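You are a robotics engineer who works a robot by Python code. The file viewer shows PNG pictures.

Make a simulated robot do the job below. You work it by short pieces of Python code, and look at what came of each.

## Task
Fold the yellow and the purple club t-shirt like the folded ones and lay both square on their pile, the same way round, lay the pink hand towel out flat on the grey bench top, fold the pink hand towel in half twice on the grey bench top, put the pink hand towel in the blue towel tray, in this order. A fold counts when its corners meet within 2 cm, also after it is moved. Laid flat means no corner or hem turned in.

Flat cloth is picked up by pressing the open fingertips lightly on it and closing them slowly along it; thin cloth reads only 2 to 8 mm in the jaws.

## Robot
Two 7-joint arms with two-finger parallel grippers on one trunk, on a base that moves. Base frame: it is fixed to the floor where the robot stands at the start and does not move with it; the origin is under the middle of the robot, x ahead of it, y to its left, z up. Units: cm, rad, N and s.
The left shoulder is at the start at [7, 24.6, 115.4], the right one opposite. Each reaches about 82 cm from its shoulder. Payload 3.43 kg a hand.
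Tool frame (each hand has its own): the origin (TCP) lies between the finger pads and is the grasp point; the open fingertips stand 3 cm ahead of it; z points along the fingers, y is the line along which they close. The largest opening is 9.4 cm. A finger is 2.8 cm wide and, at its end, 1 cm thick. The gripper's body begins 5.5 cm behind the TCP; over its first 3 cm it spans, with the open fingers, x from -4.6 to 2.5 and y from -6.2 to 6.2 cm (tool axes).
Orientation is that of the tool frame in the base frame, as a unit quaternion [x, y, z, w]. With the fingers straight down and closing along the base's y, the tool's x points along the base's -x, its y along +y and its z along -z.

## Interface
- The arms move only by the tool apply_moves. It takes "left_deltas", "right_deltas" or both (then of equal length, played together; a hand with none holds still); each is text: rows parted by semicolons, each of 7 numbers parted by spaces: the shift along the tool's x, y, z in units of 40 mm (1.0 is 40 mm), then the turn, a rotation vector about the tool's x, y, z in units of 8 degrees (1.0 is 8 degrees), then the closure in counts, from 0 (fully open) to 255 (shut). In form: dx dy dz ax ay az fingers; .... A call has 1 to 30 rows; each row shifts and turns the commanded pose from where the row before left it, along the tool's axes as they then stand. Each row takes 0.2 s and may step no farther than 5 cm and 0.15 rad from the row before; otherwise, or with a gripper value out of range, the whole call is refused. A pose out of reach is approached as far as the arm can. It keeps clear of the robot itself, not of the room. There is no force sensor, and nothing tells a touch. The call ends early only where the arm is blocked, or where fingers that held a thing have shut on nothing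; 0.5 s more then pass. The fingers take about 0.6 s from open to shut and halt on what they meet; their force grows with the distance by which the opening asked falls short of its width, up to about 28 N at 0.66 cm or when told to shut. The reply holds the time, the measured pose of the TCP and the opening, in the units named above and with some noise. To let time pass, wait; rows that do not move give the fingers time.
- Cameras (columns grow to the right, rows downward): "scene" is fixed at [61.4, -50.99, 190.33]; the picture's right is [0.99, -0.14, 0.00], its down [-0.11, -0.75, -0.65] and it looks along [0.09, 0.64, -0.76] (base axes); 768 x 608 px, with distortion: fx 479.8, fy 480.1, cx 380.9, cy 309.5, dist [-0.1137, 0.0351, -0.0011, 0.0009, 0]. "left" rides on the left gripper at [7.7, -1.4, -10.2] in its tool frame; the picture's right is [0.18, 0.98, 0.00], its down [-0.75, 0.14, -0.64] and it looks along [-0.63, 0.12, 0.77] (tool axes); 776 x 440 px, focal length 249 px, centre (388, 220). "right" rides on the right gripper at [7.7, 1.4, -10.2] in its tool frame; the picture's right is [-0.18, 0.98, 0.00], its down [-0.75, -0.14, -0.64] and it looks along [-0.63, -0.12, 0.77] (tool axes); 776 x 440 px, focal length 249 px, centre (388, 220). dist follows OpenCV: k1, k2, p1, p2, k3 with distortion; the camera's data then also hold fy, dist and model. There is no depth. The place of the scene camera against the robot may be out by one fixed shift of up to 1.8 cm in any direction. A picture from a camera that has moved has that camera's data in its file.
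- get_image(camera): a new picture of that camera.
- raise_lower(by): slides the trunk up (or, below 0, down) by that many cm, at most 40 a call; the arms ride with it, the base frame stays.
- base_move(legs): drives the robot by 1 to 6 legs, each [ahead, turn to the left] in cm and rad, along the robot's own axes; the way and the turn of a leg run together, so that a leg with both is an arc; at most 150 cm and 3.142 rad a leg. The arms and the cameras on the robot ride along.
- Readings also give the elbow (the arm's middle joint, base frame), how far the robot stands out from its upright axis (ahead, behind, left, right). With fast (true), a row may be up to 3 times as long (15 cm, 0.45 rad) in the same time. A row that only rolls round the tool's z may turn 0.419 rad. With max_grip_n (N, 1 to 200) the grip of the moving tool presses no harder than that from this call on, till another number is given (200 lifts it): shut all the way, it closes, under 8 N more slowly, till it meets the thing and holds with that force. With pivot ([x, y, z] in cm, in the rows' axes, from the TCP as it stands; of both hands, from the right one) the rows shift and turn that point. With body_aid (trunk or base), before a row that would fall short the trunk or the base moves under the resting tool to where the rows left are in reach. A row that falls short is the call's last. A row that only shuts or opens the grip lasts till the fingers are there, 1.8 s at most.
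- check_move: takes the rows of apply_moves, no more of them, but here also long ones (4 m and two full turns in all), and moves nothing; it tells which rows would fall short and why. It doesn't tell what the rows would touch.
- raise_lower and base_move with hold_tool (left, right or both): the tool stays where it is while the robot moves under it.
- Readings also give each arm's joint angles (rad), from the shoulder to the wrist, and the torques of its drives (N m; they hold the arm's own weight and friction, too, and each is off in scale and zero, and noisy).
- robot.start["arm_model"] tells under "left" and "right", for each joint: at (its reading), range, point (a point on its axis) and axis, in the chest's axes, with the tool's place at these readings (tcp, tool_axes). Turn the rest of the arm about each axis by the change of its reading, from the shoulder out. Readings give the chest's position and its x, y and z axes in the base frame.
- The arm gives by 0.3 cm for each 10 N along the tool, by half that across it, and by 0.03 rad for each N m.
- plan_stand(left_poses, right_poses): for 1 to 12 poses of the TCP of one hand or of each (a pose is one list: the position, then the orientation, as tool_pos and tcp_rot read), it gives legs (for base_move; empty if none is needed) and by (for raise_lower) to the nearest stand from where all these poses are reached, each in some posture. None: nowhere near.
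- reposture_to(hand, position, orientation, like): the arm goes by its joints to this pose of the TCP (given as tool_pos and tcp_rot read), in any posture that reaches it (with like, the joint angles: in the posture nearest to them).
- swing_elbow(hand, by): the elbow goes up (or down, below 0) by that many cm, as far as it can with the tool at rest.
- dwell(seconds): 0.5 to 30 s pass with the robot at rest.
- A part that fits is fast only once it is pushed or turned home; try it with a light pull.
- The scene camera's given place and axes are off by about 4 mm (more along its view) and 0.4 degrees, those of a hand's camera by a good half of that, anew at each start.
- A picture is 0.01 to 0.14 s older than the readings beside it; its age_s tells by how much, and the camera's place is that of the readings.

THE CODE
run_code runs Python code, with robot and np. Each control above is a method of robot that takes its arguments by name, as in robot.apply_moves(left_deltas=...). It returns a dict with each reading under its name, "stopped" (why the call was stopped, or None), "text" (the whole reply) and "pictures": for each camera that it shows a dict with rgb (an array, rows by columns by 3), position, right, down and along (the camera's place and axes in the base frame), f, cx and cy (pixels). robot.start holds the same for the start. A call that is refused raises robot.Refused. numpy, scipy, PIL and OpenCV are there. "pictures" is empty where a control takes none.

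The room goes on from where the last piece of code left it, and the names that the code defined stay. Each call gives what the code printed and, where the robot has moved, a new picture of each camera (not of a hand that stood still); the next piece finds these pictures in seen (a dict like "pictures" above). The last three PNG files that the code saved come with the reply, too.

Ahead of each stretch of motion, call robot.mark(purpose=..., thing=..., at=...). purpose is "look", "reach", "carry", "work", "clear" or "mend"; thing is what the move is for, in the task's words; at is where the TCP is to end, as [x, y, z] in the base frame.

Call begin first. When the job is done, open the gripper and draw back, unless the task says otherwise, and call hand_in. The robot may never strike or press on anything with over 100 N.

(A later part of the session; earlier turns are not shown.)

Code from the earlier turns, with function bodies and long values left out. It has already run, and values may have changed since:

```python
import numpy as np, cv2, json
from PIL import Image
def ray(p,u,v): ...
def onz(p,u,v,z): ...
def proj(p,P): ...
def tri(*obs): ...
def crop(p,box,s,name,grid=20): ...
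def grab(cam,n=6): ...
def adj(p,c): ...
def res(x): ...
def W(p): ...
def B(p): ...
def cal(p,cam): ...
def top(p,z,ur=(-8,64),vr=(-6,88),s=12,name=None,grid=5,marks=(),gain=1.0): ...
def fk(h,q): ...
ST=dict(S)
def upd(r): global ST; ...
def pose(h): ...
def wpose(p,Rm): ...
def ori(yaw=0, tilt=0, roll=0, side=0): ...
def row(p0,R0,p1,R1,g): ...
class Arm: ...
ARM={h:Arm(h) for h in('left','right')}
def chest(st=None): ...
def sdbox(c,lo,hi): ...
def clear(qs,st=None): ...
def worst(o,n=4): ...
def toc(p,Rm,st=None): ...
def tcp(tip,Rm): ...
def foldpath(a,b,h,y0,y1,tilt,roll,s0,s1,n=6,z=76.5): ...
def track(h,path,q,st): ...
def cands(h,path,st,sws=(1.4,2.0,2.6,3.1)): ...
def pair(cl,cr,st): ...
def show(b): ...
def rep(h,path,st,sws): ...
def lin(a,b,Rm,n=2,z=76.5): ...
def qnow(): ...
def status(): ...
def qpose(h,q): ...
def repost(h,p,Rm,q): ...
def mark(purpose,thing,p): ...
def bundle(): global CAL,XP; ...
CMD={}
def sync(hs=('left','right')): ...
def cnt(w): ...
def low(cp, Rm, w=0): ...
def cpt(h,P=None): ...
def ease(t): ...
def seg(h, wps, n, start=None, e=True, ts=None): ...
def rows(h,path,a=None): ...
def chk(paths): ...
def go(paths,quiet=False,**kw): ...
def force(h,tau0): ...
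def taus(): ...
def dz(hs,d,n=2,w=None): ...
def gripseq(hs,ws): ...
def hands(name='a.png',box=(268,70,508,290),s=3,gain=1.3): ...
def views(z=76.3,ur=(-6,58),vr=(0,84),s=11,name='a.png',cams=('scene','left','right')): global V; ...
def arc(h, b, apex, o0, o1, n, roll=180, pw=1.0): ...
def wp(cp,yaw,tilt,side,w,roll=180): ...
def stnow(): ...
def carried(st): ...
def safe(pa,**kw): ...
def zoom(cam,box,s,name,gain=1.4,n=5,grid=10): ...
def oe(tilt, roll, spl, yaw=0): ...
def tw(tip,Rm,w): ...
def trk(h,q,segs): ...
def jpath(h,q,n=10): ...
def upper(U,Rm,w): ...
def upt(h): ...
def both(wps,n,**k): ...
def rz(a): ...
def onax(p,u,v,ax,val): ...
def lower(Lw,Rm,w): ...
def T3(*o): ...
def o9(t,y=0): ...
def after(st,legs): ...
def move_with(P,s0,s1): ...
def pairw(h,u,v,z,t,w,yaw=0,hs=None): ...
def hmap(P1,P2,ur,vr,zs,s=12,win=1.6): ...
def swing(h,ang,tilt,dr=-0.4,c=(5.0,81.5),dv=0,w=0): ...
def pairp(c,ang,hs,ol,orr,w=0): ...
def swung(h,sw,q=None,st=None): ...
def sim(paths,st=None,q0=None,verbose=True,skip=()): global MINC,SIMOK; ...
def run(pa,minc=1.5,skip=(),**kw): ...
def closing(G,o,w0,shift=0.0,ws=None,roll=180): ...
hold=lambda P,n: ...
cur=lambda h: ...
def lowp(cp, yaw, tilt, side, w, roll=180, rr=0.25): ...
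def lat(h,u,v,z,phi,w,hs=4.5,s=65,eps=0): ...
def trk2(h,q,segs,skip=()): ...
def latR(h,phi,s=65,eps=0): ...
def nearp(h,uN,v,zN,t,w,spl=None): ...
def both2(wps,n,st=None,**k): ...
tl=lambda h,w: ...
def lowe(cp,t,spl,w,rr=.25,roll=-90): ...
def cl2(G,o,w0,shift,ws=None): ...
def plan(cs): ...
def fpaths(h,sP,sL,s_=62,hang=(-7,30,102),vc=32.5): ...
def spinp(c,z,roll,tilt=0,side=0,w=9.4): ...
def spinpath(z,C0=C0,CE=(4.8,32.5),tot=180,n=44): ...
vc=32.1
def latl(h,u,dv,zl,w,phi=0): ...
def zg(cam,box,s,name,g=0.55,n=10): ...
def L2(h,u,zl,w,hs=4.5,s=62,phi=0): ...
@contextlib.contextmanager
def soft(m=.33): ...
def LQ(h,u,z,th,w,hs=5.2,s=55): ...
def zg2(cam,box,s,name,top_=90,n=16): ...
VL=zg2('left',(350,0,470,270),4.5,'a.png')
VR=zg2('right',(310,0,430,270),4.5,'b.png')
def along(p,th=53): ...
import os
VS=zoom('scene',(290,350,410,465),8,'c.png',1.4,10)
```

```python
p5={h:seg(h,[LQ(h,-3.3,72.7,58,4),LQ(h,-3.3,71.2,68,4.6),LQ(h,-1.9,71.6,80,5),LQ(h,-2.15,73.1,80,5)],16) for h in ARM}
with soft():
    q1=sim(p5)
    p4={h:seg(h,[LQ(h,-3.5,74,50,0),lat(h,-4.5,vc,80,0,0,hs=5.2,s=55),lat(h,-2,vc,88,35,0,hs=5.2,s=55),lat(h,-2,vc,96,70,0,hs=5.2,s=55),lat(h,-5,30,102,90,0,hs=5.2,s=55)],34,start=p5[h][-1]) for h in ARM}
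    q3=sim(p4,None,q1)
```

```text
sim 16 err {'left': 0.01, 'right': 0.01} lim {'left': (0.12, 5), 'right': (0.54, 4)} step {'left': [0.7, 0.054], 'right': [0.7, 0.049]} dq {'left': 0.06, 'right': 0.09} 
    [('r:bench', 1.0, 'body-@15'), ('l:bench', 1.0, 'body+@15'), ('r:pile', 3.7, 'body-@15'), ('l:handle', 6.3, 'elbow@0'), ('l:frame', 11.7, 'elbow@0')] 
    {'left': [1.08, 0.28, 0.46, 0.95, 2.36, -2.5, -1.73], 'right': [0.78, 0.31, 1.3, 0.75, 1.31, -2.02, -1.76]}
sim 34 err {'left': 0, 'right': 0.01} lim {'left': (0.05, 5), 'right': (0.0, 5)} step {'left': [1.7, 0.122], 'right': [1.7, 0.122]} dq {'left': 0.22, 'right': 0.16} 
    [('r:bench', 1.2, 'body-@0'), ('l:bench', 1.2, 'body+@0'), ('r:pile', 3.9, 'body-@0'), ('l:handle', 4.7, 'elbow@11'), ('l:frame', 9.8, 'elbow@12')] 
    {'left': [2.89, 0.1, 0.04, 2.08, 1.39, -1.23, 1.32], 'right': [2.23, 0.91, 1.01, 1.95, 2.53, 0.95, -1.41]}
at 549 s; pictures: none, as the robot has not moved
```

```python
p5={h:seg(h,[LQ(h,-3.3,72.7,58,4),LQ(h,-3.3,71.2,68,4.6),LQ(h,-1.9,71.5,78,5),LQ(h,-2.15,72.9,78,5)],16) for h in ARM}
run(p5,minc=0.8)
VL=zg2('left',(340,0,470,270),4.5,'a.png',70); VR=zg2('right',(300,0,430,270),4.5,'b.png',70)
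Image.fromarray(np.hstack([np.array(Image.open('a.png')),np.array(Image.open('b.png'))])).save('a.png'); os.remove('b.png')
VS=zoom('scene',(290,350,410,465),8,'c.png',1.4,8)
```

```text
sim 16 err {'left': 0.01, 'right': 0.01} lim {'left': (0.37, 6), 'right': (0.59, 4)} step {'left': [0.7, 0.048], 'right': [0.7, 0.044]} dq {'left': 0.06, 'right': 0.07} 
    [('r:bench', 1.2, 'body-@15'), ('l:bench', 1.2, 'body+@15'), ('r:pile', 4.0, 'body-@15'), ('l:handle', 6.3, 'elbow@0'), ('l:frame', 11.7, 'elbow@0')] 
    {'left': [1.09, 0.29, 0.46, 0.97, 2.36, -2.48, -1.72], 'right': [0.78, 0.32, 1.29, 0.77, 1.31, -1.99, -1.76]}
err {'left': ([0.03, 0.02, 0.01], 0.007), 'right': ([-0.06, -0.05, -0.05], 0.003)}
t 552.9 stopped None chest [-49.8  31.5 108.1] -3.8
  left tip [-4.59 37.32 73.43] z [ 0.11 -0.82  0.56] grip 4.84 q [ 1.08  0.3   0.48  0.97  2.32 -2.46 -1.74] sw 2.61 elb [-17.  61.  93.]
  right tip [-4.65 26.85 73.37] z [0.12 0.82 0.56] grip 4.87 q [ 0.78  0.32  1.3   0.78  1.31 -1.99 -1.76] sw 1.78 elb [-26.  -1.  87.]
   [('l:bench', 1.1, 'body+'), ('r:bench', 1.3, 'body-'), ('r:pile', 4.0, 'body-'), ('l:handle', 8.6, 'elbow'), ('l:frame', 13.9, 'elbow')]
at 553 s; pictures: scene, right, left, a.png, c.png
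```

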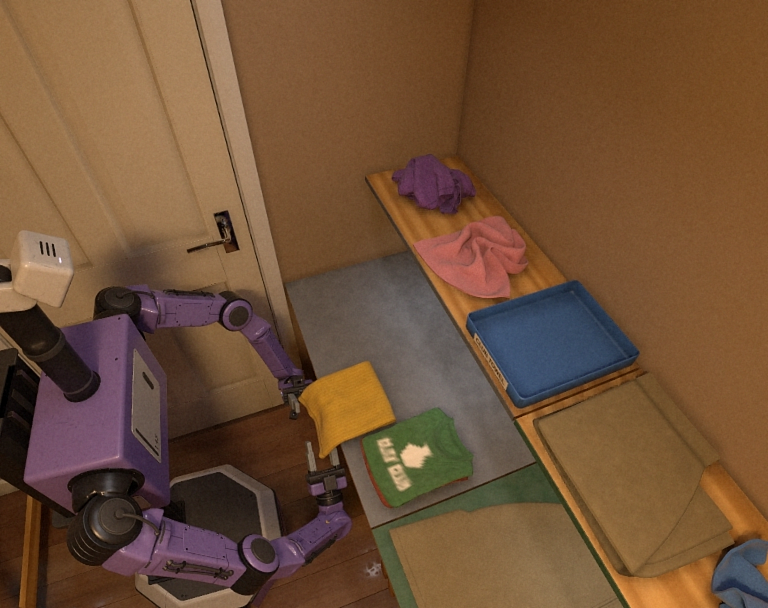

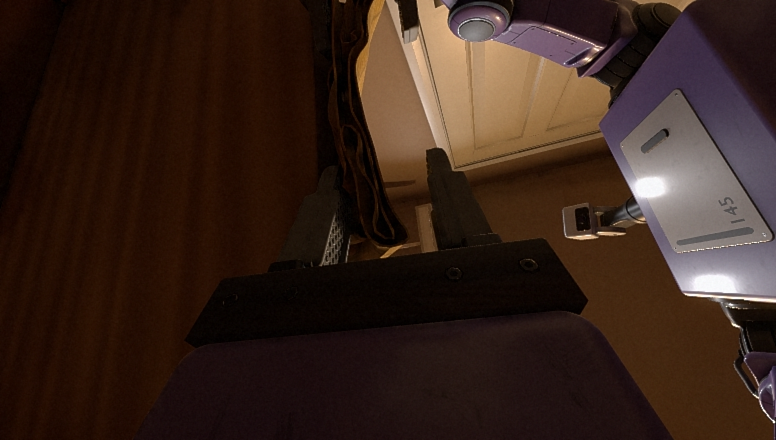

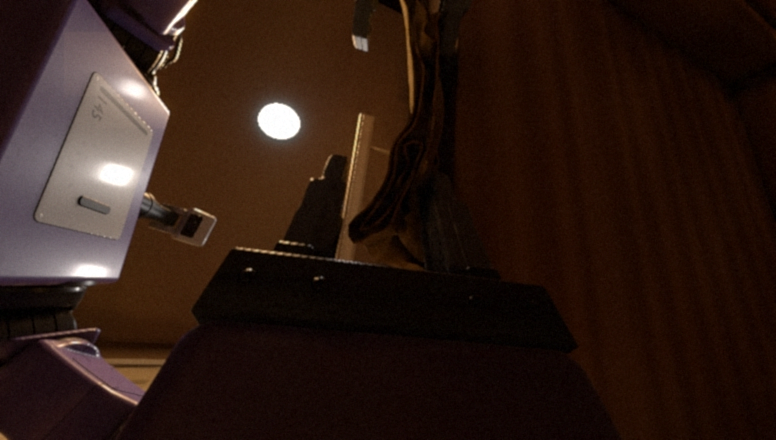

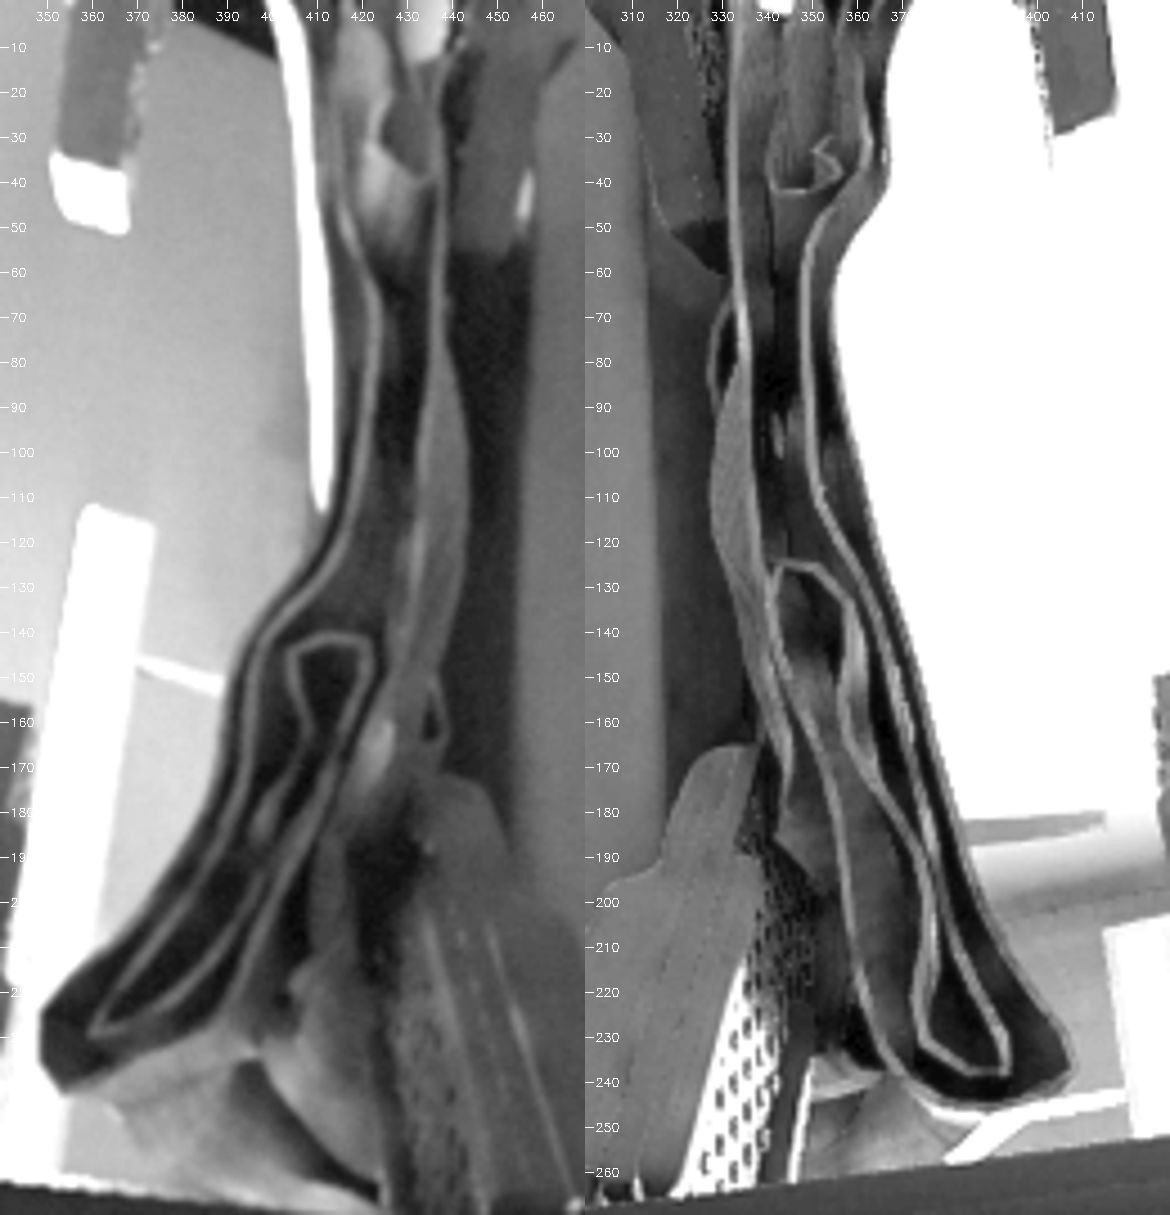

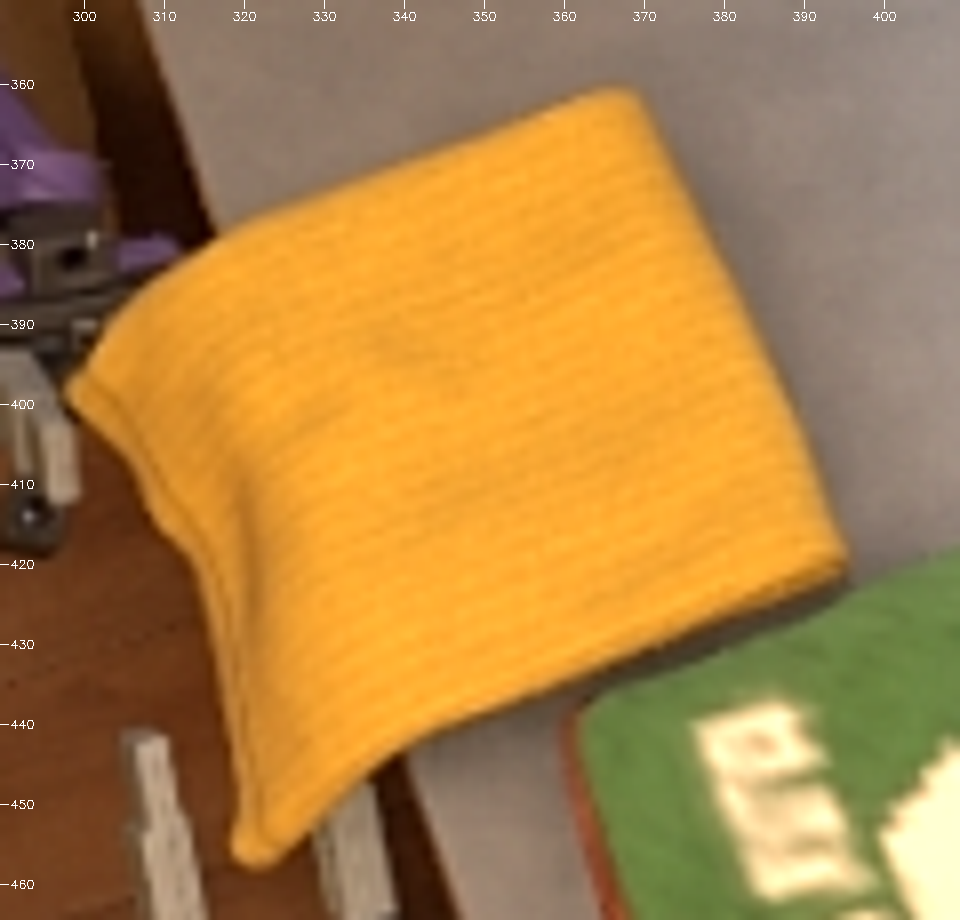

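```python
for nm,a,b in(('flapR',(434,40),(342,125)),('flapL',(421,143),(341,42)),('front neck loop',(436,158),(330,70))):
    p,e=T3((VL,*a),(VR,*b)); print(nm,p,e,along(p,78))
def edge(cl,cr,th):
    cl=np.array(cl,float); cr=np.array(cr,float); f=lambda c,n:np.c_[np.interp(np.linspace(c[0,1],c[-1,1],n),c[:,1],c[:,0]),np.linspace(c[0,1],c[-1,1],n)]
    for b in f(cr,6):
        best=min(((T3((VL,*a),(VR,*b)),a) for a in f(cl,60)),key=lambda r:r[0][1][0]); print('  ',b.round(0),best[1].round(0),best[0],along(best[0][0],th))
print('collar'); edge([(437,0),(437,70),(433,110),(430,140),(424,160),(415,180)],[(333,0),(334,70),(337,120),(340,145),(345,170),(343,183)],78)
for nm,P,px,vs in(('neckL',VL,(415,178),(37,37.3,37.6)),('neckR',VR,(343,184),(26,26.3,26.6))):
    print(nm,[(onax(P,*px,1,v).round(1).tolist(),along(onax(P,*px,1,v),78)) for v in vs])
print('hemL',T3((VL,354,240),(VS,298,398)),'hemR',T3((VR,405,240),(VS,320,457)))
```

```text
flapR [-3.6 28.9 70.4] [0.11, 0.11] 6.0
flapL [-3.5 35.6 71.2] [0.11, 0.11] 5.2
front neck loop [-1.8 35.3 72.4] [0.09, 0.09] 3.7
collar
   [333.   0.] [437.  34.] (array([-5.1, 32.9, 67.3]), [0.0, 0.0]) 9.4
   [334.  37.] [437.  67.] (array([-4.2, 32.9, 68.8]), [0.01, 0.01]) 7.7
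   [334.  73.] [437.  64.] (array([-3.7, 31.6, 69.6]), [0.07, 0.07]) 6.8
   [336. 110.] [437.  67.] (array([-3.1, 30.3, 70.8]), [0.09, 0.09]) 5.5
   [340. 146.] [437.  70.] (array([-2.4, 28.9, 72.1]), [0.06, 0.06]) 4.1
   [343. 183.] [437.  67.] (array([-1.7, 27.1, 73.4]), [0.07, 0.07]) 2.7
neckL [([-3.1, 37.0, 72.6], 3.8), ([-3.4, 37.3, 72.1], 4.4), ([-3.6, 37.6, 71.5], 5.0)]
neckR [([-2.8, 26.0, 71.3], 5.0), ([-2.4, 26.3, 71.9], 4.3), ([-2.1, 26.6, 72.5], 3.7)]
hemL (array([-6.5, 41.6, 71.3]), [0.04, 0.04]) hemR (array([-5.8, 22.4, 71.8]), [0.03, 0.03])
at 553 s; pictures: none, as the robot has not moved
```

```python
HS_=6.6
def F(h,u,v,z,phi,w=0,s=55): return lat(h,u,v,z,phi,w,hs=HS_,s=s)
sP=stnow()
G={h:(*LQ(h,-2.15,72.9,78,.9,hs=HS_)[:2],0) for h in ARM}
pA={h:seg(h,[F(h,-3.6,vc,74.6,-45),F(h,-4.3,vc,78.5,0)],14,start=G[h]) for h in ARM}
with soft(): qA=sim(pA,None,qnow())
for h in ARM: print(h,'swivel',ARM[h].swivel(ARM[h].fk(qA[h])[2]))
for hang,l2,zt in(((-3,30,102),[20.5,-.15],108),((0,27,102),[20.5,-.15],108),((0,27,102),[20.5,0],108),((0,27,102),[20.5,-.15],104)):
  sL=after(sP,[l2])[:3]+(zt,); print('==',hang,np.round(sL,1))
  for h,sws in(('left',(None,)),('right',(None,2.2,2.5))):
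    up=seg(h,[F(h,-2.5,vc,87,35),F(h,-1,vc-1,96,70),F(h,*hang,90)],16,start=pA[h][-1])
    dn=seg(h,[F(h,5,11.4,102,92),F(h,11,11.4,96,104),F(h,19,11.4,89,120),F(h,24,11.4,83.5,135)],18,start=move_with(up[-1],sP,sL[:3]+(108,)))
    for sw in sws:
        q=qA[h] if sw is None else swung(h,sw,qA[h])[0]
        with soft(): print(h,sw,*trk2(h,q,[(sP,up),(sL,dn)],skip=('bench',)))
```

```text
sim 14 err {'left': 0, 'right': 0} lim {'left': (0.11, 5), 'right': (0.58, 4)} step {'left': [0.8, 0.13], 'right': [0.8, 0.13]} dq {'left': 0.12, 'right': 0.14} 
    [('r:bench', 0.8, 'body-@0'), ('l:bench', 0.8, 'body+@0'), ('r:pile', 2.7, 'body-@0'), ('l:handle', 3.4, 'elbow@10'), ('l:frame', 8.6, 'elbow@11')] 
    {'left': [1.78, 0.44, 0.15, 2.02, 2.42, -1.71, -1.37], 'right': [1.17, 0.93, 1.08, 1.94, 1.56, -0.76, -1.7]}
left swivel 2.7297120686039835
right swivel 1.8151835267309626
== (-3, 30, 102) [-29.5  28.7 -12.4 108. ]
left None err 0.0 lim j1 0.00 |j6|min 0.48 dq 0.36 [('l:shelf', 1.8, 'fa2@31'), ('l:handle', 4.6, 'elbow@1'), ('l:pile', 5.2, 'body-@34')] [1.9, 0.2, 0.4, 1.2, 1.1, -1.4, 2.2]
right None err 6.7 lim j4 0.00 |j6|min 0.02 dq 0.51 [('r:pile', 2.5, 'body+@33'), ('r:shelf', 2.9, 'wrist@28'), ('r:tray', 6.6, 'cam@28')] [1.4, 0.2, 1.3, 0.3, 2.0, 2.3, -2.1]
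right 2.2 err 2.7 lim j4 0.00 |j6|min 0.29 dq 0.51 [('r:shelf', 2.9, 'wrist@28'), ('r:pile', 4.7, 'body+@33'), ('r:tray', 6.6, 'cam@28')] [1.5, 0.2, 0.5, 0.4, 1.1, -2.3, 2.6]
right 2.5 err 2.7 lim j4 0.00 |j6|min 0.63 dq 0.43 [('r:shelf', 2.9, 'wrist@28'), ('r:pile', 5.6, 'body+@33'), ('r:tray', 6.6, 'cam@28')] [1.5, 0.2, 0.5, 0.4, 1.1, -2.3, 2.6]
== (0, 27, 102) [-29.5  28.7 -12.4 108. ]
left None err 0.0 lim j1 0.00 |j6|min 0.49 dq 0.34 [('l:shelf', 1.8, 'fa2@31'), ('l:handle', 4.6, 'elbow@1'), ('l:pile', 5.2, 'body-@34')] [1.9, 0.2, 0.4, 1.2, 1.1, -1.4, 2.2]
right None err 6.8 lim j4 0.00 |j6|min 0.00 dq 0.51 [('r:pile', 2.5, 'body+@33'), ('r:shelf', 2.9, 'wrist@28'), ('r:tray', 6.6, 'cam@28')] [1.4, 0.1, 1.3, 0.3, 2.0, 2.4, -2.1]
right 2.2 err 2.7 lim j4 0.00 |j6|min 0.29 dq 0.54 [('r:shelf', 2.9, 'wrist@28'), ('r:pile', 4.7, 'body+@33'), ('r:tray', 6.6, 'cam@28')] [1.5, 0.2, 0.5, 0.4, 1.1, -2.3, 2.6]
right 2.5 err 2.7 lim j4 0.00 |j6|min 0.63 dq 0.43 [('r:shelf', 2.9, 'wrist@28'), ('r:pile', 5.6, 'body+@33'), ('r:tray', 6.6, 'cam@28')] [1.5, 0.2, 0.5, 0.4, 1.1, -2.3, 2.6]
== (0, 27, 102) [-29.3  30.2  -3.8 108. ]
left None err 0.0 lim j1 0.00 |j6|min 0.74 dq 0.32 [('l:shelf', 2.8, 'wrist@29'), ('l:handle', 4.6, 'elbow@1'), ('l:pile', 5.2, 'body-@34')] [1.8, -0.1, 0.3, 0.9, 1.3, -1.5, 2.3]
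right None err 0.0 lim j5 0.11 |j6|min 0.00 dq 0.17 [('r:shelf', 2.8, 'wrist@29'), ('r:pile', 5.0, 'body+@34'), ('r:tray', 5.6, 'body+@17')] [1.5, 0.4, 0.8, 0.5, 2.3, 2.4, -2.2]
right 2.2 err 0.0 lim j1 0.00 |j6|min 0.29 dq 0.54 [('r:shelf', 2.8, 'wrist@29'), ('r:pile', 5.0, 'body+@34'), ('r:tray', 5.6, 'body+@17')] [1.6, 0.3, 0.2, 0.5, 1.5, -2.5, 2.6]
right 2.5 err 0.0 lim j1 0.00 |j6|min 0.63 dq 0.41 [('r:shelf', 2.8, 'wrist@29'), ('r:pile', 5.0, 'body+@34'), ('r:tray', 5.6, 'body+@17')] [1.6, 0.3, 0.2, 0.5, 1.5, -2.5, 2.6]
== (0, 27, 102) [-29.5  28.7 -12.4 104. ]
left None err 0.0 lim j1 0.00 |j6|min 0.45 dq 0.41 [('l:shelf', 2.6, 'fa2@31'), ('l:handle', 4.6, 'elbow@1'), ('l:pile', 5.2, 'body-@34')] [1.9, 0.3, 0.6, 1.3, 0.9, -1.3, 2.3]
right None err 4.0 lim j4 0.00 |j6|min 0.00 dq 0.32 [('r:shelf', 2.9, 'wrist@28'), ('r:pile', 3.9, 'body+@34'), ('r:tray', 6.6, 'cam@28')] [1.4, -0.0, 1.1, 0.0, 1.8, 2.9, -2.5]
right 2.2 err 2.0 lim j1 0.00 |j6|min 0.29 dq 0.54 [('r:shelf', 2.9, 'wrist@28'), ('r:pile', 5.5, 'body+@33'), ('r:tray', 6.6, 'cam@28')] [1.6, 0.2, 0.5, 0.5, 1.2, -2.3, 2.6]
right 2.5 err 1.1 lim j7 0.00 |j6|min 0.63 dq 0.41 [('r:shelf', 2.9, 'wrist@28'), ('r:pile', 4.9, 'body+@34'), ('r:tray', 6.6, 'cam@28')] [1.5, 0.1, 0.5, 0.2, 1.6, -2.7, 3.0]
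at 553 s; pictures: none, as the robot has not moved
```

```python
pc={h:seg(h,[LQ(h,-2.15,72.8,78,4.4,hs=HS_),LQ(h,-2.15,72.7,78,1.1,hs=HS_)],9,ts=[0,.35,1],e=False) for h in ARM}
for h in ARM: pc[h]+=[(*pc[h][-1][:2],0)]*2
mark('reach','yellow club t-shirt',pc['right'][-1][0])
run(pc,minc=0.7,quiet=True); print('grips',ST['left_grip_width'],ST['right_grip_width'])
if min(ST['left_grip_width'],ST['right_grip_width'])>.5:
    pA={h:seg(h,[F(h,-3.7,vc,74.6,-45),F(h,-3.9,vc,78.5,0)],14) for h in ARM}
    mark('carry','yellow club t-shirt',[24,4.8,84])
    run(pA,minc=0.7)
VL=zg('left',(330,0,490,270),4,'a.png',.7,6); VR=zg('right',(290,0,450,270),4,'b.png',.7,6); VS=cal(grab('scene',4),'scene'); top(VS,78.5,(-12,24),(15,50),22,'c.png',gain=1.3)
```

```text
sim 11 err {'left': 0, 'right': 0.01} lim {'left': (0.38, 6), 'right': (0.52, 4)} step {'left': [0.6, 0], 'right': [0.6, 0]} dq {'left': 0.03, 'right': 0.05} 
    [('l:bench', 1.0, 'body+@8'), ('r:bench', 1.0, 'body-@8'), ('r:pile', 2.5, 'body-@8'), ('l:handle', 8.0, 'elbow@2'), ('r:chest', 12.5, 'elbow@8')] 
    {'left': [1.02, 0.3, 0.54, 0.82, 2.32, -2.48, -1.62], 'right': [0.75, 0.23, 1.36, 0.55, 1.35, -2.13, -1.58]}
grips 0.7 0.7
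sim 14 err {'left': 0, 'right': 0} lim {'left': (0.42, 6), 'right': (0.59, 4)} step {'left': [0.8, 0.13], 'right': [0.8, 0.13]} dq {'left': 0.12, 'right': 0.14} 
    [('l:bench', 1.0, 'body+@0'), ('r:bench', 1.0, 'body-@0'), ('r:pile', 2.9, 'body-@0'), ('l:handle', 3.1, 'elbow@10'), ('l:frame', 8.4, 'elbow@11')] 
    {'left': [1.78, 0.45, 0.16, 2.01, 2.4, -1.69, -1.37], 'right': [1.17, 0.92, 1.09, 1.92, 1.56, -0.76, -1.69]}
err {'left': ([-0.04, 0.06, 0.01], 0.005), 'right': ([-0.06, -0.05, -0.01], 0.004)}
t 559.3 stopped None chest [-49.8  31.5 108.2] -3.8
  left tip [-3.95 38.76 78.51] z [ 0.57 -0.82  0.  ] grip 0.69 q [ 1.78  0.44  0.15  2.01  2.42 -1.71 -1.36] sw 2.73 elb [-14.  66. 111.]
  right tip [-3.95 25.44 78.49] z [ 0.58  0.82 -0.  ] grip 0.69 q [ 1.2   0.91  1.05  1.92  1.59 -0.78 -1.7 ] sw 1.84 elb [-28. -16. 100.]
   [('l:handle', 4.2, 'elbow'), ('l:bench', 6.1, 'body+'), ('r:bench', 6.2, 'body-'), ('l:frame', 8.8, 'elbow'), ('r:pile', 10.2, 'body-')]
at 561 s; pictures: scene, right, left, a.png, b.png, c.png
```

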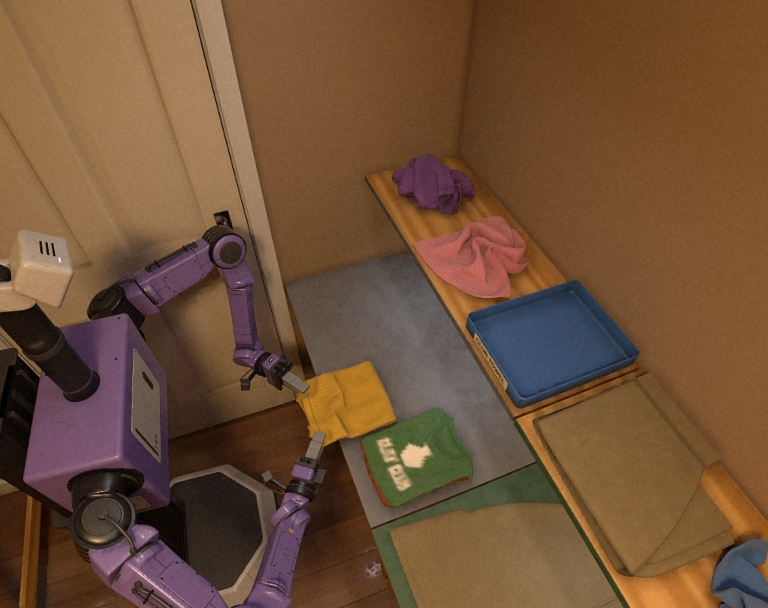

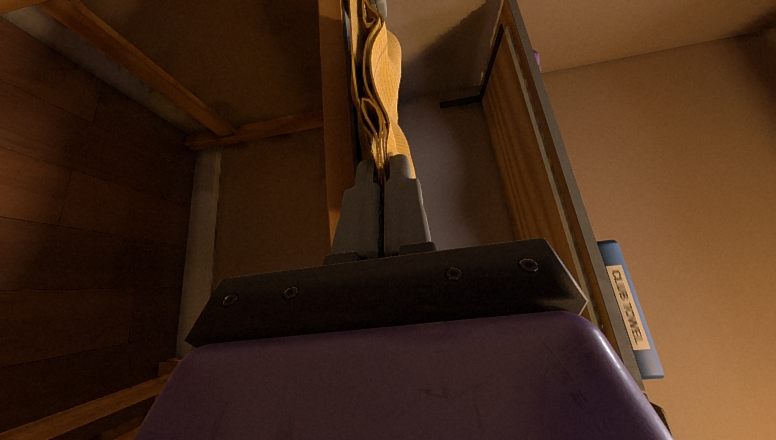

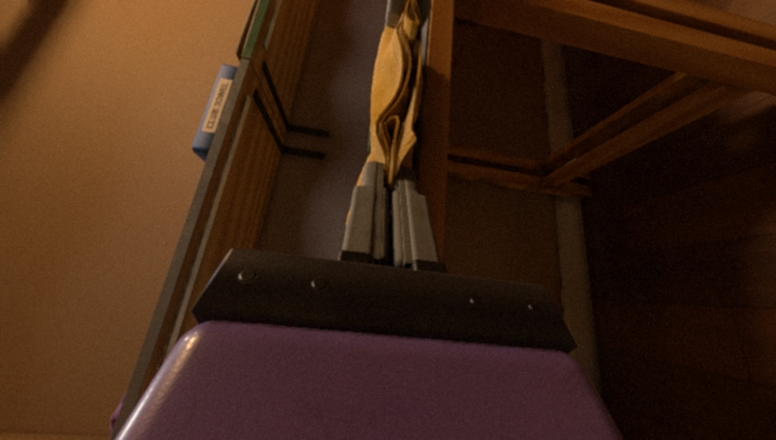

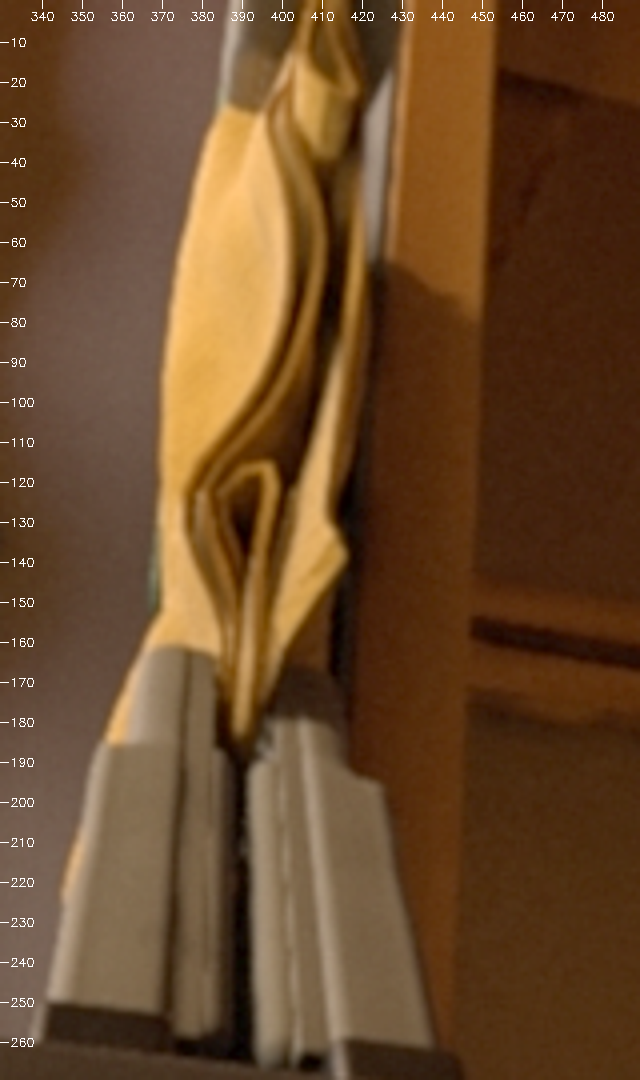

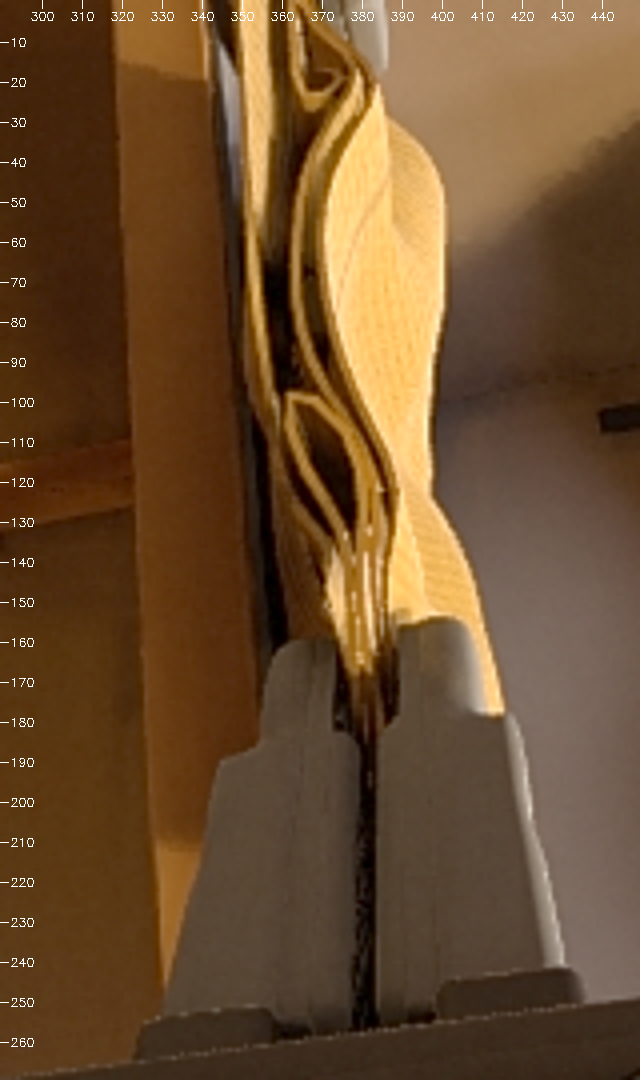

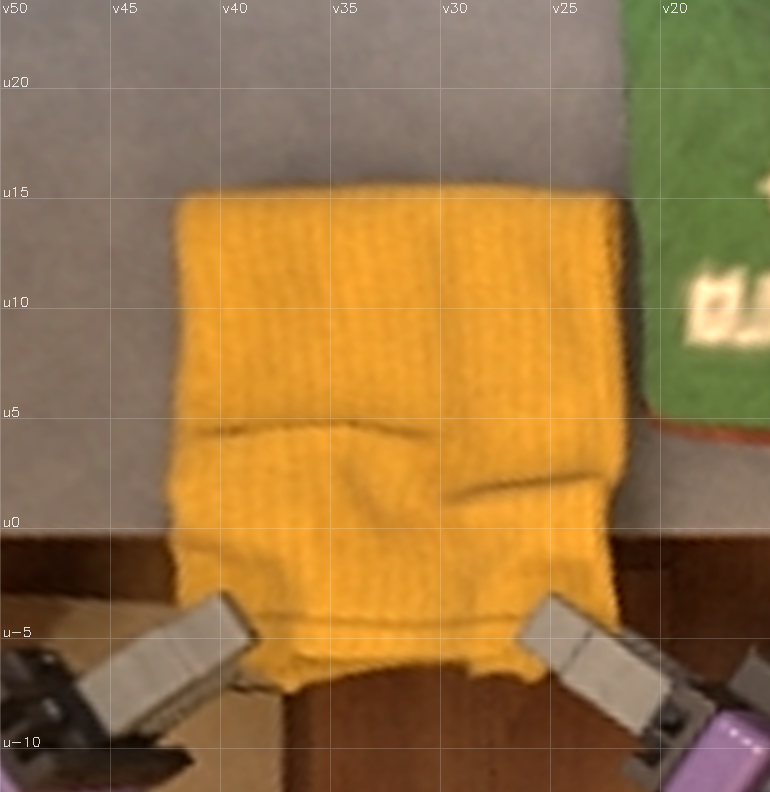

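```python
top(VS,79.8,(-2,34),(-4,26),26,'b.png',gain=1.3)
qq,by,e=swung('right',2.25); print(by,e)
upd(robot.swing_elbow(hand='right',by=by))
up={h:seg(h,[F(h,-2.5,vc,87,35),F(h,-1,vc-.5,95.5,70),F(h,-2,28,102,90)],20) for h in ARM}
with soft(): sim(up)
run(up,minc=1.5)
VS=zoom('scene',(230,300,430,480),5,'a.png',1.4,4)
```

```text
6.0 0.0
sim 20 err {'left': 0, 'right': 0.01} lim {'left': (0.11, 5), 'right': (0.28, 1)} step {'left': [1.7, 0.109], 'right': [1.7, 0.109]} dq {'left': 0.26, 'right': 0.42} 
    [('l:handle', 4.6, 'elbow@0'), ('l:bench', 6.1, 'body+@0'), ('r:bench', 6.1, 'body-@0'), ('l:frame', 8.8, 'elbow@0'), ('r:pile', 10.0, 'body+@2')] 
    {'left': [2.81, 0.08, 0.06, 1.96, 1.39, -1.25, 1.36], 'right': [2.69, 0.29, 0.19, 1.82, 1.07, -1.25, 1.48]}
sim 20 err {'left': 0, 'right': 0.01} lim {'left': (0.16, 1), 'right': (0.28, 1)} step {'left': [1.7, 0.109], 'right': [1.7, 0.109]} dq {'left': 0.26, 'right': 0.42} 
    [('l:handle', 4.6, 'elbow@0'), ('l:bench', 6.1, 'body+@0'), ('r:bench', 6.1, 'body-@0'), ('l:frame', 8.8, 'elbow@0'), ('r:pile', 10.0, 'body+@2')] 
    {'left': [2.81, 0.08, 0.06, 1.96, 1.39, -1.25, 1.36], 'right': [2.69, 0.29, 0.19, 1.82, 1.07, -1.25, 1.48]}
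err {'left': ([-0.11, 0.0, 0.04], 0.006), 'right': ([-0.05, -0.1, 0.01], 0.005)}
t 566.6 stopped None chest [-49.8  31.5 108. ] -3.8
  left tip [ -2.11  34.6  102.04] z [-0.   -0.82 -0.57] grip 0.69 q [ 2.81  0.08  0.05  1.96  1.4  -1.26  1.36] sw 3.05 elb [-29.  57. 134.]
  right tip [ -2.04  21.29 102.  ] z [ 0.    0.82 -0.58] grip 0.69 q [ 2.7   0.29  0.19  1.83  1.06 -1.24  1.48] sw 2.79 elb [-30.  -2. 132.]
   [('l:chest', 17.8, 'elbow'), ('l:handle', 18.5, 'sh'), ('l:wall', 19.2, 'elbow'), ('arms', 19.5, 'f-/f+'), ('r:chest', 19.9, 'elbow')]
at 567 s; pictures: scene, right, left, b.png, a.png
```

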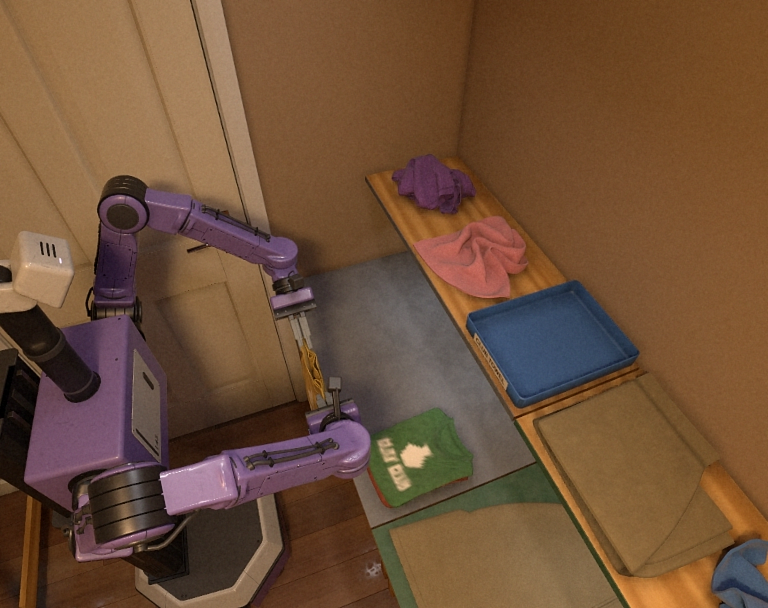

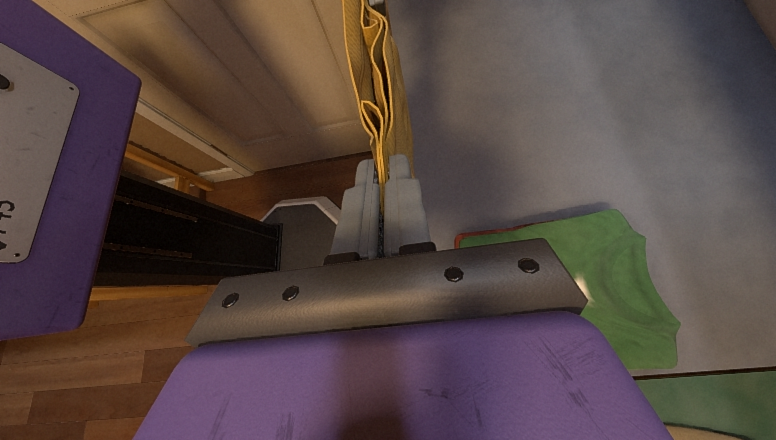

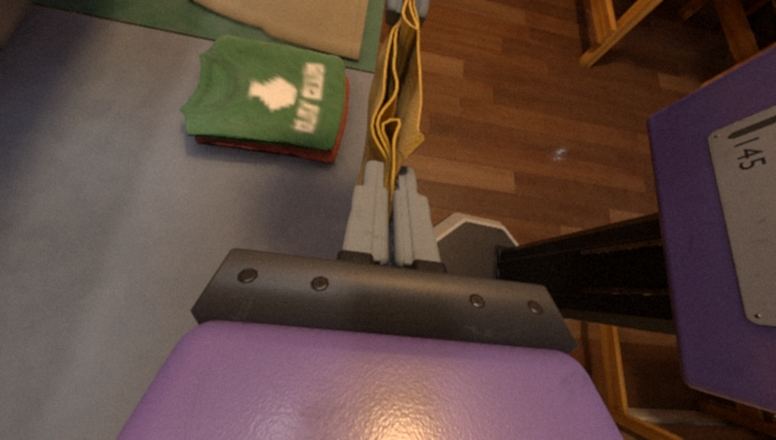

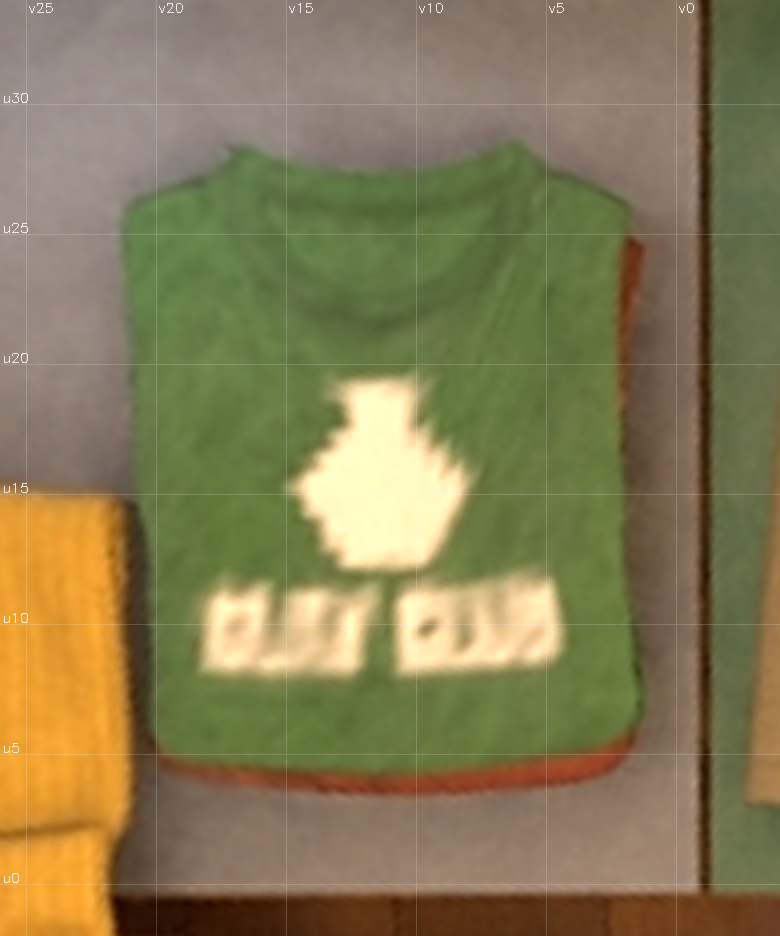

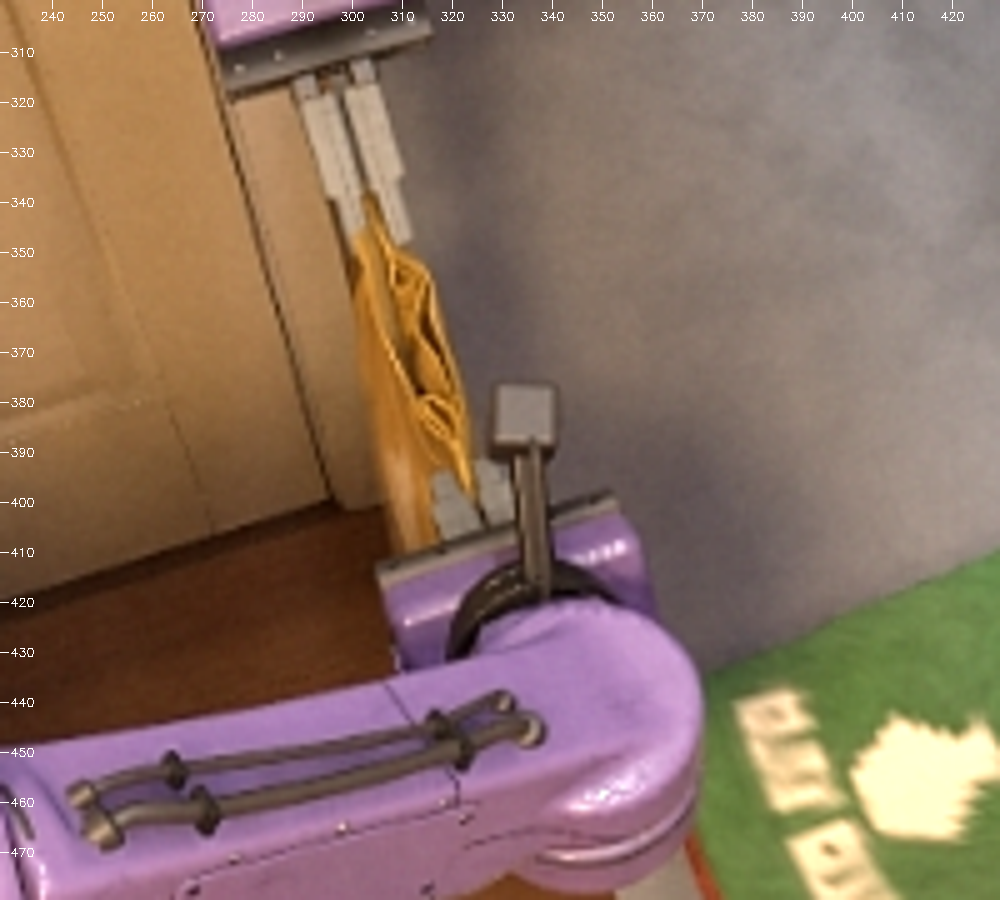

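```python
PV=11.4
pa={h:seg(h,[F(h,2,18,103,90),F(h,4.6,PV,102.3,91),F(h,5.6,PV,100.6,94),F(h,8,PV,98.7,99)],17) for h in ARM}
sP=stnow(); sL=after(sP,[[20.5,0]])
q1=sim(pa)
qs=q1
for t in np.linspace(0,1,8)[1:]: qs=sim({h:[pa[h][-1]] for h in ARM},after(sP,[[20.5*t,0]]),qs,verbose=t==1)
pb={h:seg(h,[F(h,13,PV,95,108),F(h,18.5,PV,90.3,120),F(h,23,PV,85.8,131),F(h,24.6,PV,83.4,136)],16,start=pa[h][-1]) for h in ARM}
q2=sim(pb,sL,qs)
pc={h:seg(h,[lat(h,24.9,PV,83.4,136,2.6,hs=HS_,s=55),lat(h,25,PV,83.4,136,2.8,hs=12,s=55)],8,start=pb[h][-1]) for h in ARM}
q3=sim(pc,sL,q2)
```

```text
sim 17 err {'left': 0, 'right': 0} lim {'left': (0.17, 1), 'right': (0.28, 1)} step {'left': [2.4, 0.031], 'right': [2.4, 0.031]} dq {'left': 0.07, 'right': 0.08} 
    [('l:shelf', 13.6, 'wrist@16'), ('r:shelf', 13.6, 'wrist@16'), ('l:chest', 14.4, 'elbow@11'), ('l:tray', 16.2, 'body-@16'), ('r:tray', 16.3, 'cam@16')] 
    {'left': [2.29, -0.2, 0.23, 1.2, 1.41, -1.27, 1.82], 'right': [2.16, 0.43, 0.19, 0.97, 1.11, -1.93, 1.94]}
sim 1 err {'left': 0, 'right': 0} lim {'left': (0.12, 1), 'right': (0.05, 1)} step {'left': [0, 0], 'right': [0, 0]} dq {'left': 0.1, 'right': 0.11} 
    [('l:shelf', 13.6, 'wrist@0'), ('r:shelf', 13.6, 'wrist@0'), ('l:handle', 14.8, 'sh@0'), ('l:chest', 15.4, 'fa1@0'), ('l:tray', 16.2, 'body-@0')] 
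    {'left': [2.84, -0.1, 0.46, 2.12, 1.65, -0.96, 1.35], 'right': [2.91, 0.53, -0.24, 2.01, 0.87, -1.53, 1.52]}
sim 16 err {'left': 0, 'right': 0.01} lim {'left': (0.15, 1), 'right': (0.09, 1)} step {'left': [1.9, 0.054], 'right': [1.9, 0.054]} dq {'left': 0.11, 'right': 0.21} 
    [('l:shelf', 2.1, 'wrist@8'), ('r:shelf', 2.1, 'wrist@8'), ('r:pile', 4.9, 'body+@15'), ('l:pile', 5.2, 'body-@15'), ('l:tray', 5.7, 'cam@7')] 
    {'left': [1.73, -0.15, 0.27, 0.83, 1.4, -1.62, 2.35], 'right': [1.45, 0.32, 0.53, 0.3, 1.44, -2.63, 2.88]}
sim 8 err {'left': 0.01, 'right': 4.12} lim {'left': (0.25, 2), 'right': (0.0, 4)} step {'left': [1.2, 0], 'right': [1.2, 0]} dq {'left': 0.03, 'right': 0.4} 
    [('r:bench', 2.2, 'body+@7'), ('r:pile', 3.4, 'body+@3'), ('l:shelf', 4.0, 'fa1@7'), ('l:pile', 5.2, 'body-@0'), ('l:bench', 5.9, 'body-@1')] 
    {'left': [1.78, -0.05, 0.24, 0.93, 1.39, -1.67, 2.3], 'right': [1.26, 0.37, 0.65, 0.03, 1.48, -2.85, 3.0]}
at 567 s; pictures: none, as the robot has not moved
```

```python
def laypaths(st0,ph=130,ue=24.3,ze=83.4):
    pb={h:seg(h,[F(h,12,PV,94.7,103),F(h,17,PV,89.5,109),F(h,20.7,PV,86.2,117),F(h,ue,PV,ze,ph)],16,start=st0[h]) for h in ARM}
    pc={h:seg(h,[lat(h,ue+.4,PV,ze-.1,ph,2.6,hs=HS_,s=55),lat(h,ue+.4,PV,ze,ph,2.8,hs=11.5,s=55),lat(h,ue-3,PV,ze+5,ph-18,2.8,hs=13,s=55)],12,start=pb[h][-1]) for h in ARM}
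    return pb,pc
pb,pc=laypaths({h:pa[h][-1] for h in ARM})
for tn,dz_ in((0,0),(.07,0),(0,-6),(.07,-6),(.12,-4)):
    qs=q1; print('=====',tn,dz_)
    for t in np.linspace(0,1,8)[1:]: sL=after(sP,[[20.5*t,tn*t]]); qs=sim({h:[pa[h][-1]] for h in ARM},sL,qs,verbose=False)
    sL=sL[:3]+(sL[3]+dz_,); q2=sim({h:pb[h]+pc[h] for h in ARM},sL,qs)
```

```text
===== 0 0
sim 28 err {'left': 0.01, 'right': 0.86} lim {'left': (0.15, 1), 'right': (0.0, 4)} step {'left': [2.1, 0.061], 'right': [2.1, 0.061]} dq {'left': 0.11, 'right': 0.33} 
    [('l:shelf', 2.3, 'fa3@25'), ('r:shelf', 2.6, 'wrist@27'), ('r:bench', 5.0, 'body+@19'), ('r:pile', 5.2, 'body+@15'), ('l:pile', 5.5, 'body-@15')] 
    {'left': [2.24, -0.06, 0.18, 1.55, 1.45, -1.29, 1.63], 'right': [2.05, 0.59, 0.18, 1.1, 0.97, -1.94, 1.92]}
===== 0.07 0
sim 28 err {'left': 0, 'right': 0.01} lim {'left': (0.14, 2), 'right': (0.03, 1)} step {'left': [2.1, 0.061], 'right': [2.1, 0.061]} dq {'left': 0.12, 'right': 0.15} 
    [('l:shelf', 2.6, 'wrist@27'), ('r:shelf', 2.6, 'wrist@27'), ('r:pile', 5.2, 'body+@15'), ('l:pile', 5.5, 'body-@15'), ('r:bench', 6.4, 'body+@16')] 
    {'left': [2.2, -0.14, 0.23, 1.45, 1.44, -1.31, 1.69], 'right': [2.14, 0.62, -0.01, 1.17, 1.05, -1.95, 1.84]}
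===== 0 -6
sim 28 err {'left': 0.01, 'right': 0} lim {'left': (0.02, 1), 'right': (0.0, 1)} step {'left': [2.1, 0.061], 'right': [2.1, 0.061]} dq {'left': 0.24, 'right': 0.23} 
    [('l:shelf', 2.6, 'wrist@27'), ('r:shelf', 2.6, 'wrist@27'), ('r:pile', 5.2, 'body+@15'), ('l:pile', 5.5, 'body-@15'), ('l:bench', 6.4, 'body-@16')] 
    {'left': [2.38, -0.03, 0.21, 1.58, 1.4, -1.33, 1.76], 'right': [2.2, 0.49, 0.01, 1.13, 1.17, -2.07, 1.99]}
===== 0.07 -6
sim 28 err {'left': 0.01, 'right': 0.01} lim {'left': (0.06, 1), 'right': (0.01, 1)} step {'left': [2.1, 0.061], 'right': [2.1, 0.061]} dq {'left': 0.23, 'right': 0.3} 
    [('l:shelf', 2.6, 'wrist@27'), ('r:shelf', 2.6, 'wrist@27'), ('r:pile', 5.2, 'body+@15'), ('l:pile', 5.5, 'body-@15'), ('l:bench', 6.4, 'body-@16')] 
    {'left': [2.33, -0.11, 0.27, 1.48, 1.4, -1.35, 1.82], 'right': [2.27, 0.48, -0.2, 1.21, 1.3, -2.12, 1.91]}
===== 0.12 -4
sim 28 err {'left': 0, 'right': 0.01} lim {'left': (0.09, 2), 'right': (0.0, 1)} step {'left': [2.1, 0.061], 'right': [2.1, 0.061]} dq {'left': 0.15, 'right': 0.13} 
    [('l:shelf', 2.6, 'wrist@27'), ('r:shelf', 2.6, 'wrist@27'), ('r:pile', 5.2, 'body+@15'), ('l:pile', 5.5, 'body-@15'), ('r:bench', 6.4, 'body+@16')] 
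    {'left': [2.25, -0.18, 0.29, 1.39, 1.41, -1.35, 1.81], 'right': [2.28, 0.55, -0.24, 1.24, 1.24, -2.07, 1.84]}
at 567 s; pictures: none, as the robot has not moved
```

```python
if run(pa,quiet=True):
    c0={h:CMD[h] for h in ARM}
    r=upd(robot.base_move(legs=[[20.3,.08]],hold_tool='both')); print(r['stopped']); upd(robot.dwell(seconds=0.5)); status(); sync()
    VS=zoom('scene',(300,330,500,520),5,'a.png',1.4,4)
```

```text
sim 17 err {'left': 0, 'right': 0} lim {'left': (0.17, 1), 'right': (0.28, 1)} step {'left': [2.4, 0.031], 'right': [2.4, 0.031]} dq {'left': 0.07, 'right': 0.08} 
    [('l:shelf', 13.6, 'wrist@16'), ('r:shelf', 13.6, 'wrist@16'), ('l:chest', 14.4, 'elbow@11'), ('l:tray', 16.2, 'body-@16'), ('r:tray', 16.3, 'cam@16')] 
    {'left': [2.29, -0.2, 0.23, 1.2, 1.41, -1.27, 1.82], 'right': [2.16, 0.43, 0.19, 0.97, 1.11, -1.93, 1.94]}
None
t 577.7 stopped None chest [-29.4  31.  108. ] 0.5
  left tip [ 7.94 17.82 98.65] z [-0.09 -0.82 -0.57] grip 0.69 q [ 2.81 -0.18  0.53  2.02  1.64 -0.98  1.4 ] sw -3.0 elb [-11.  49. 134.]
  right tip [ 7.88  4.54 98.65] z [-0.08  0.82 -0.56] grip 0.69 q [ 2.96  0.43 -0.45  2.05  0.99 -1.62  1.43] sw 2.68 elb [-15.  -7. 133.]
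   [('l:handle', 13.4, 'sh'), ('l:shelf', 13.6, 'wrist'), ('r:shelf', 13.8, 'wrist'), ('l:chest', 14.7, 'elbow'), ('l:tray', 16.2, 'body-')]
at 578 s; pictures: scene, right, left, a.png
```

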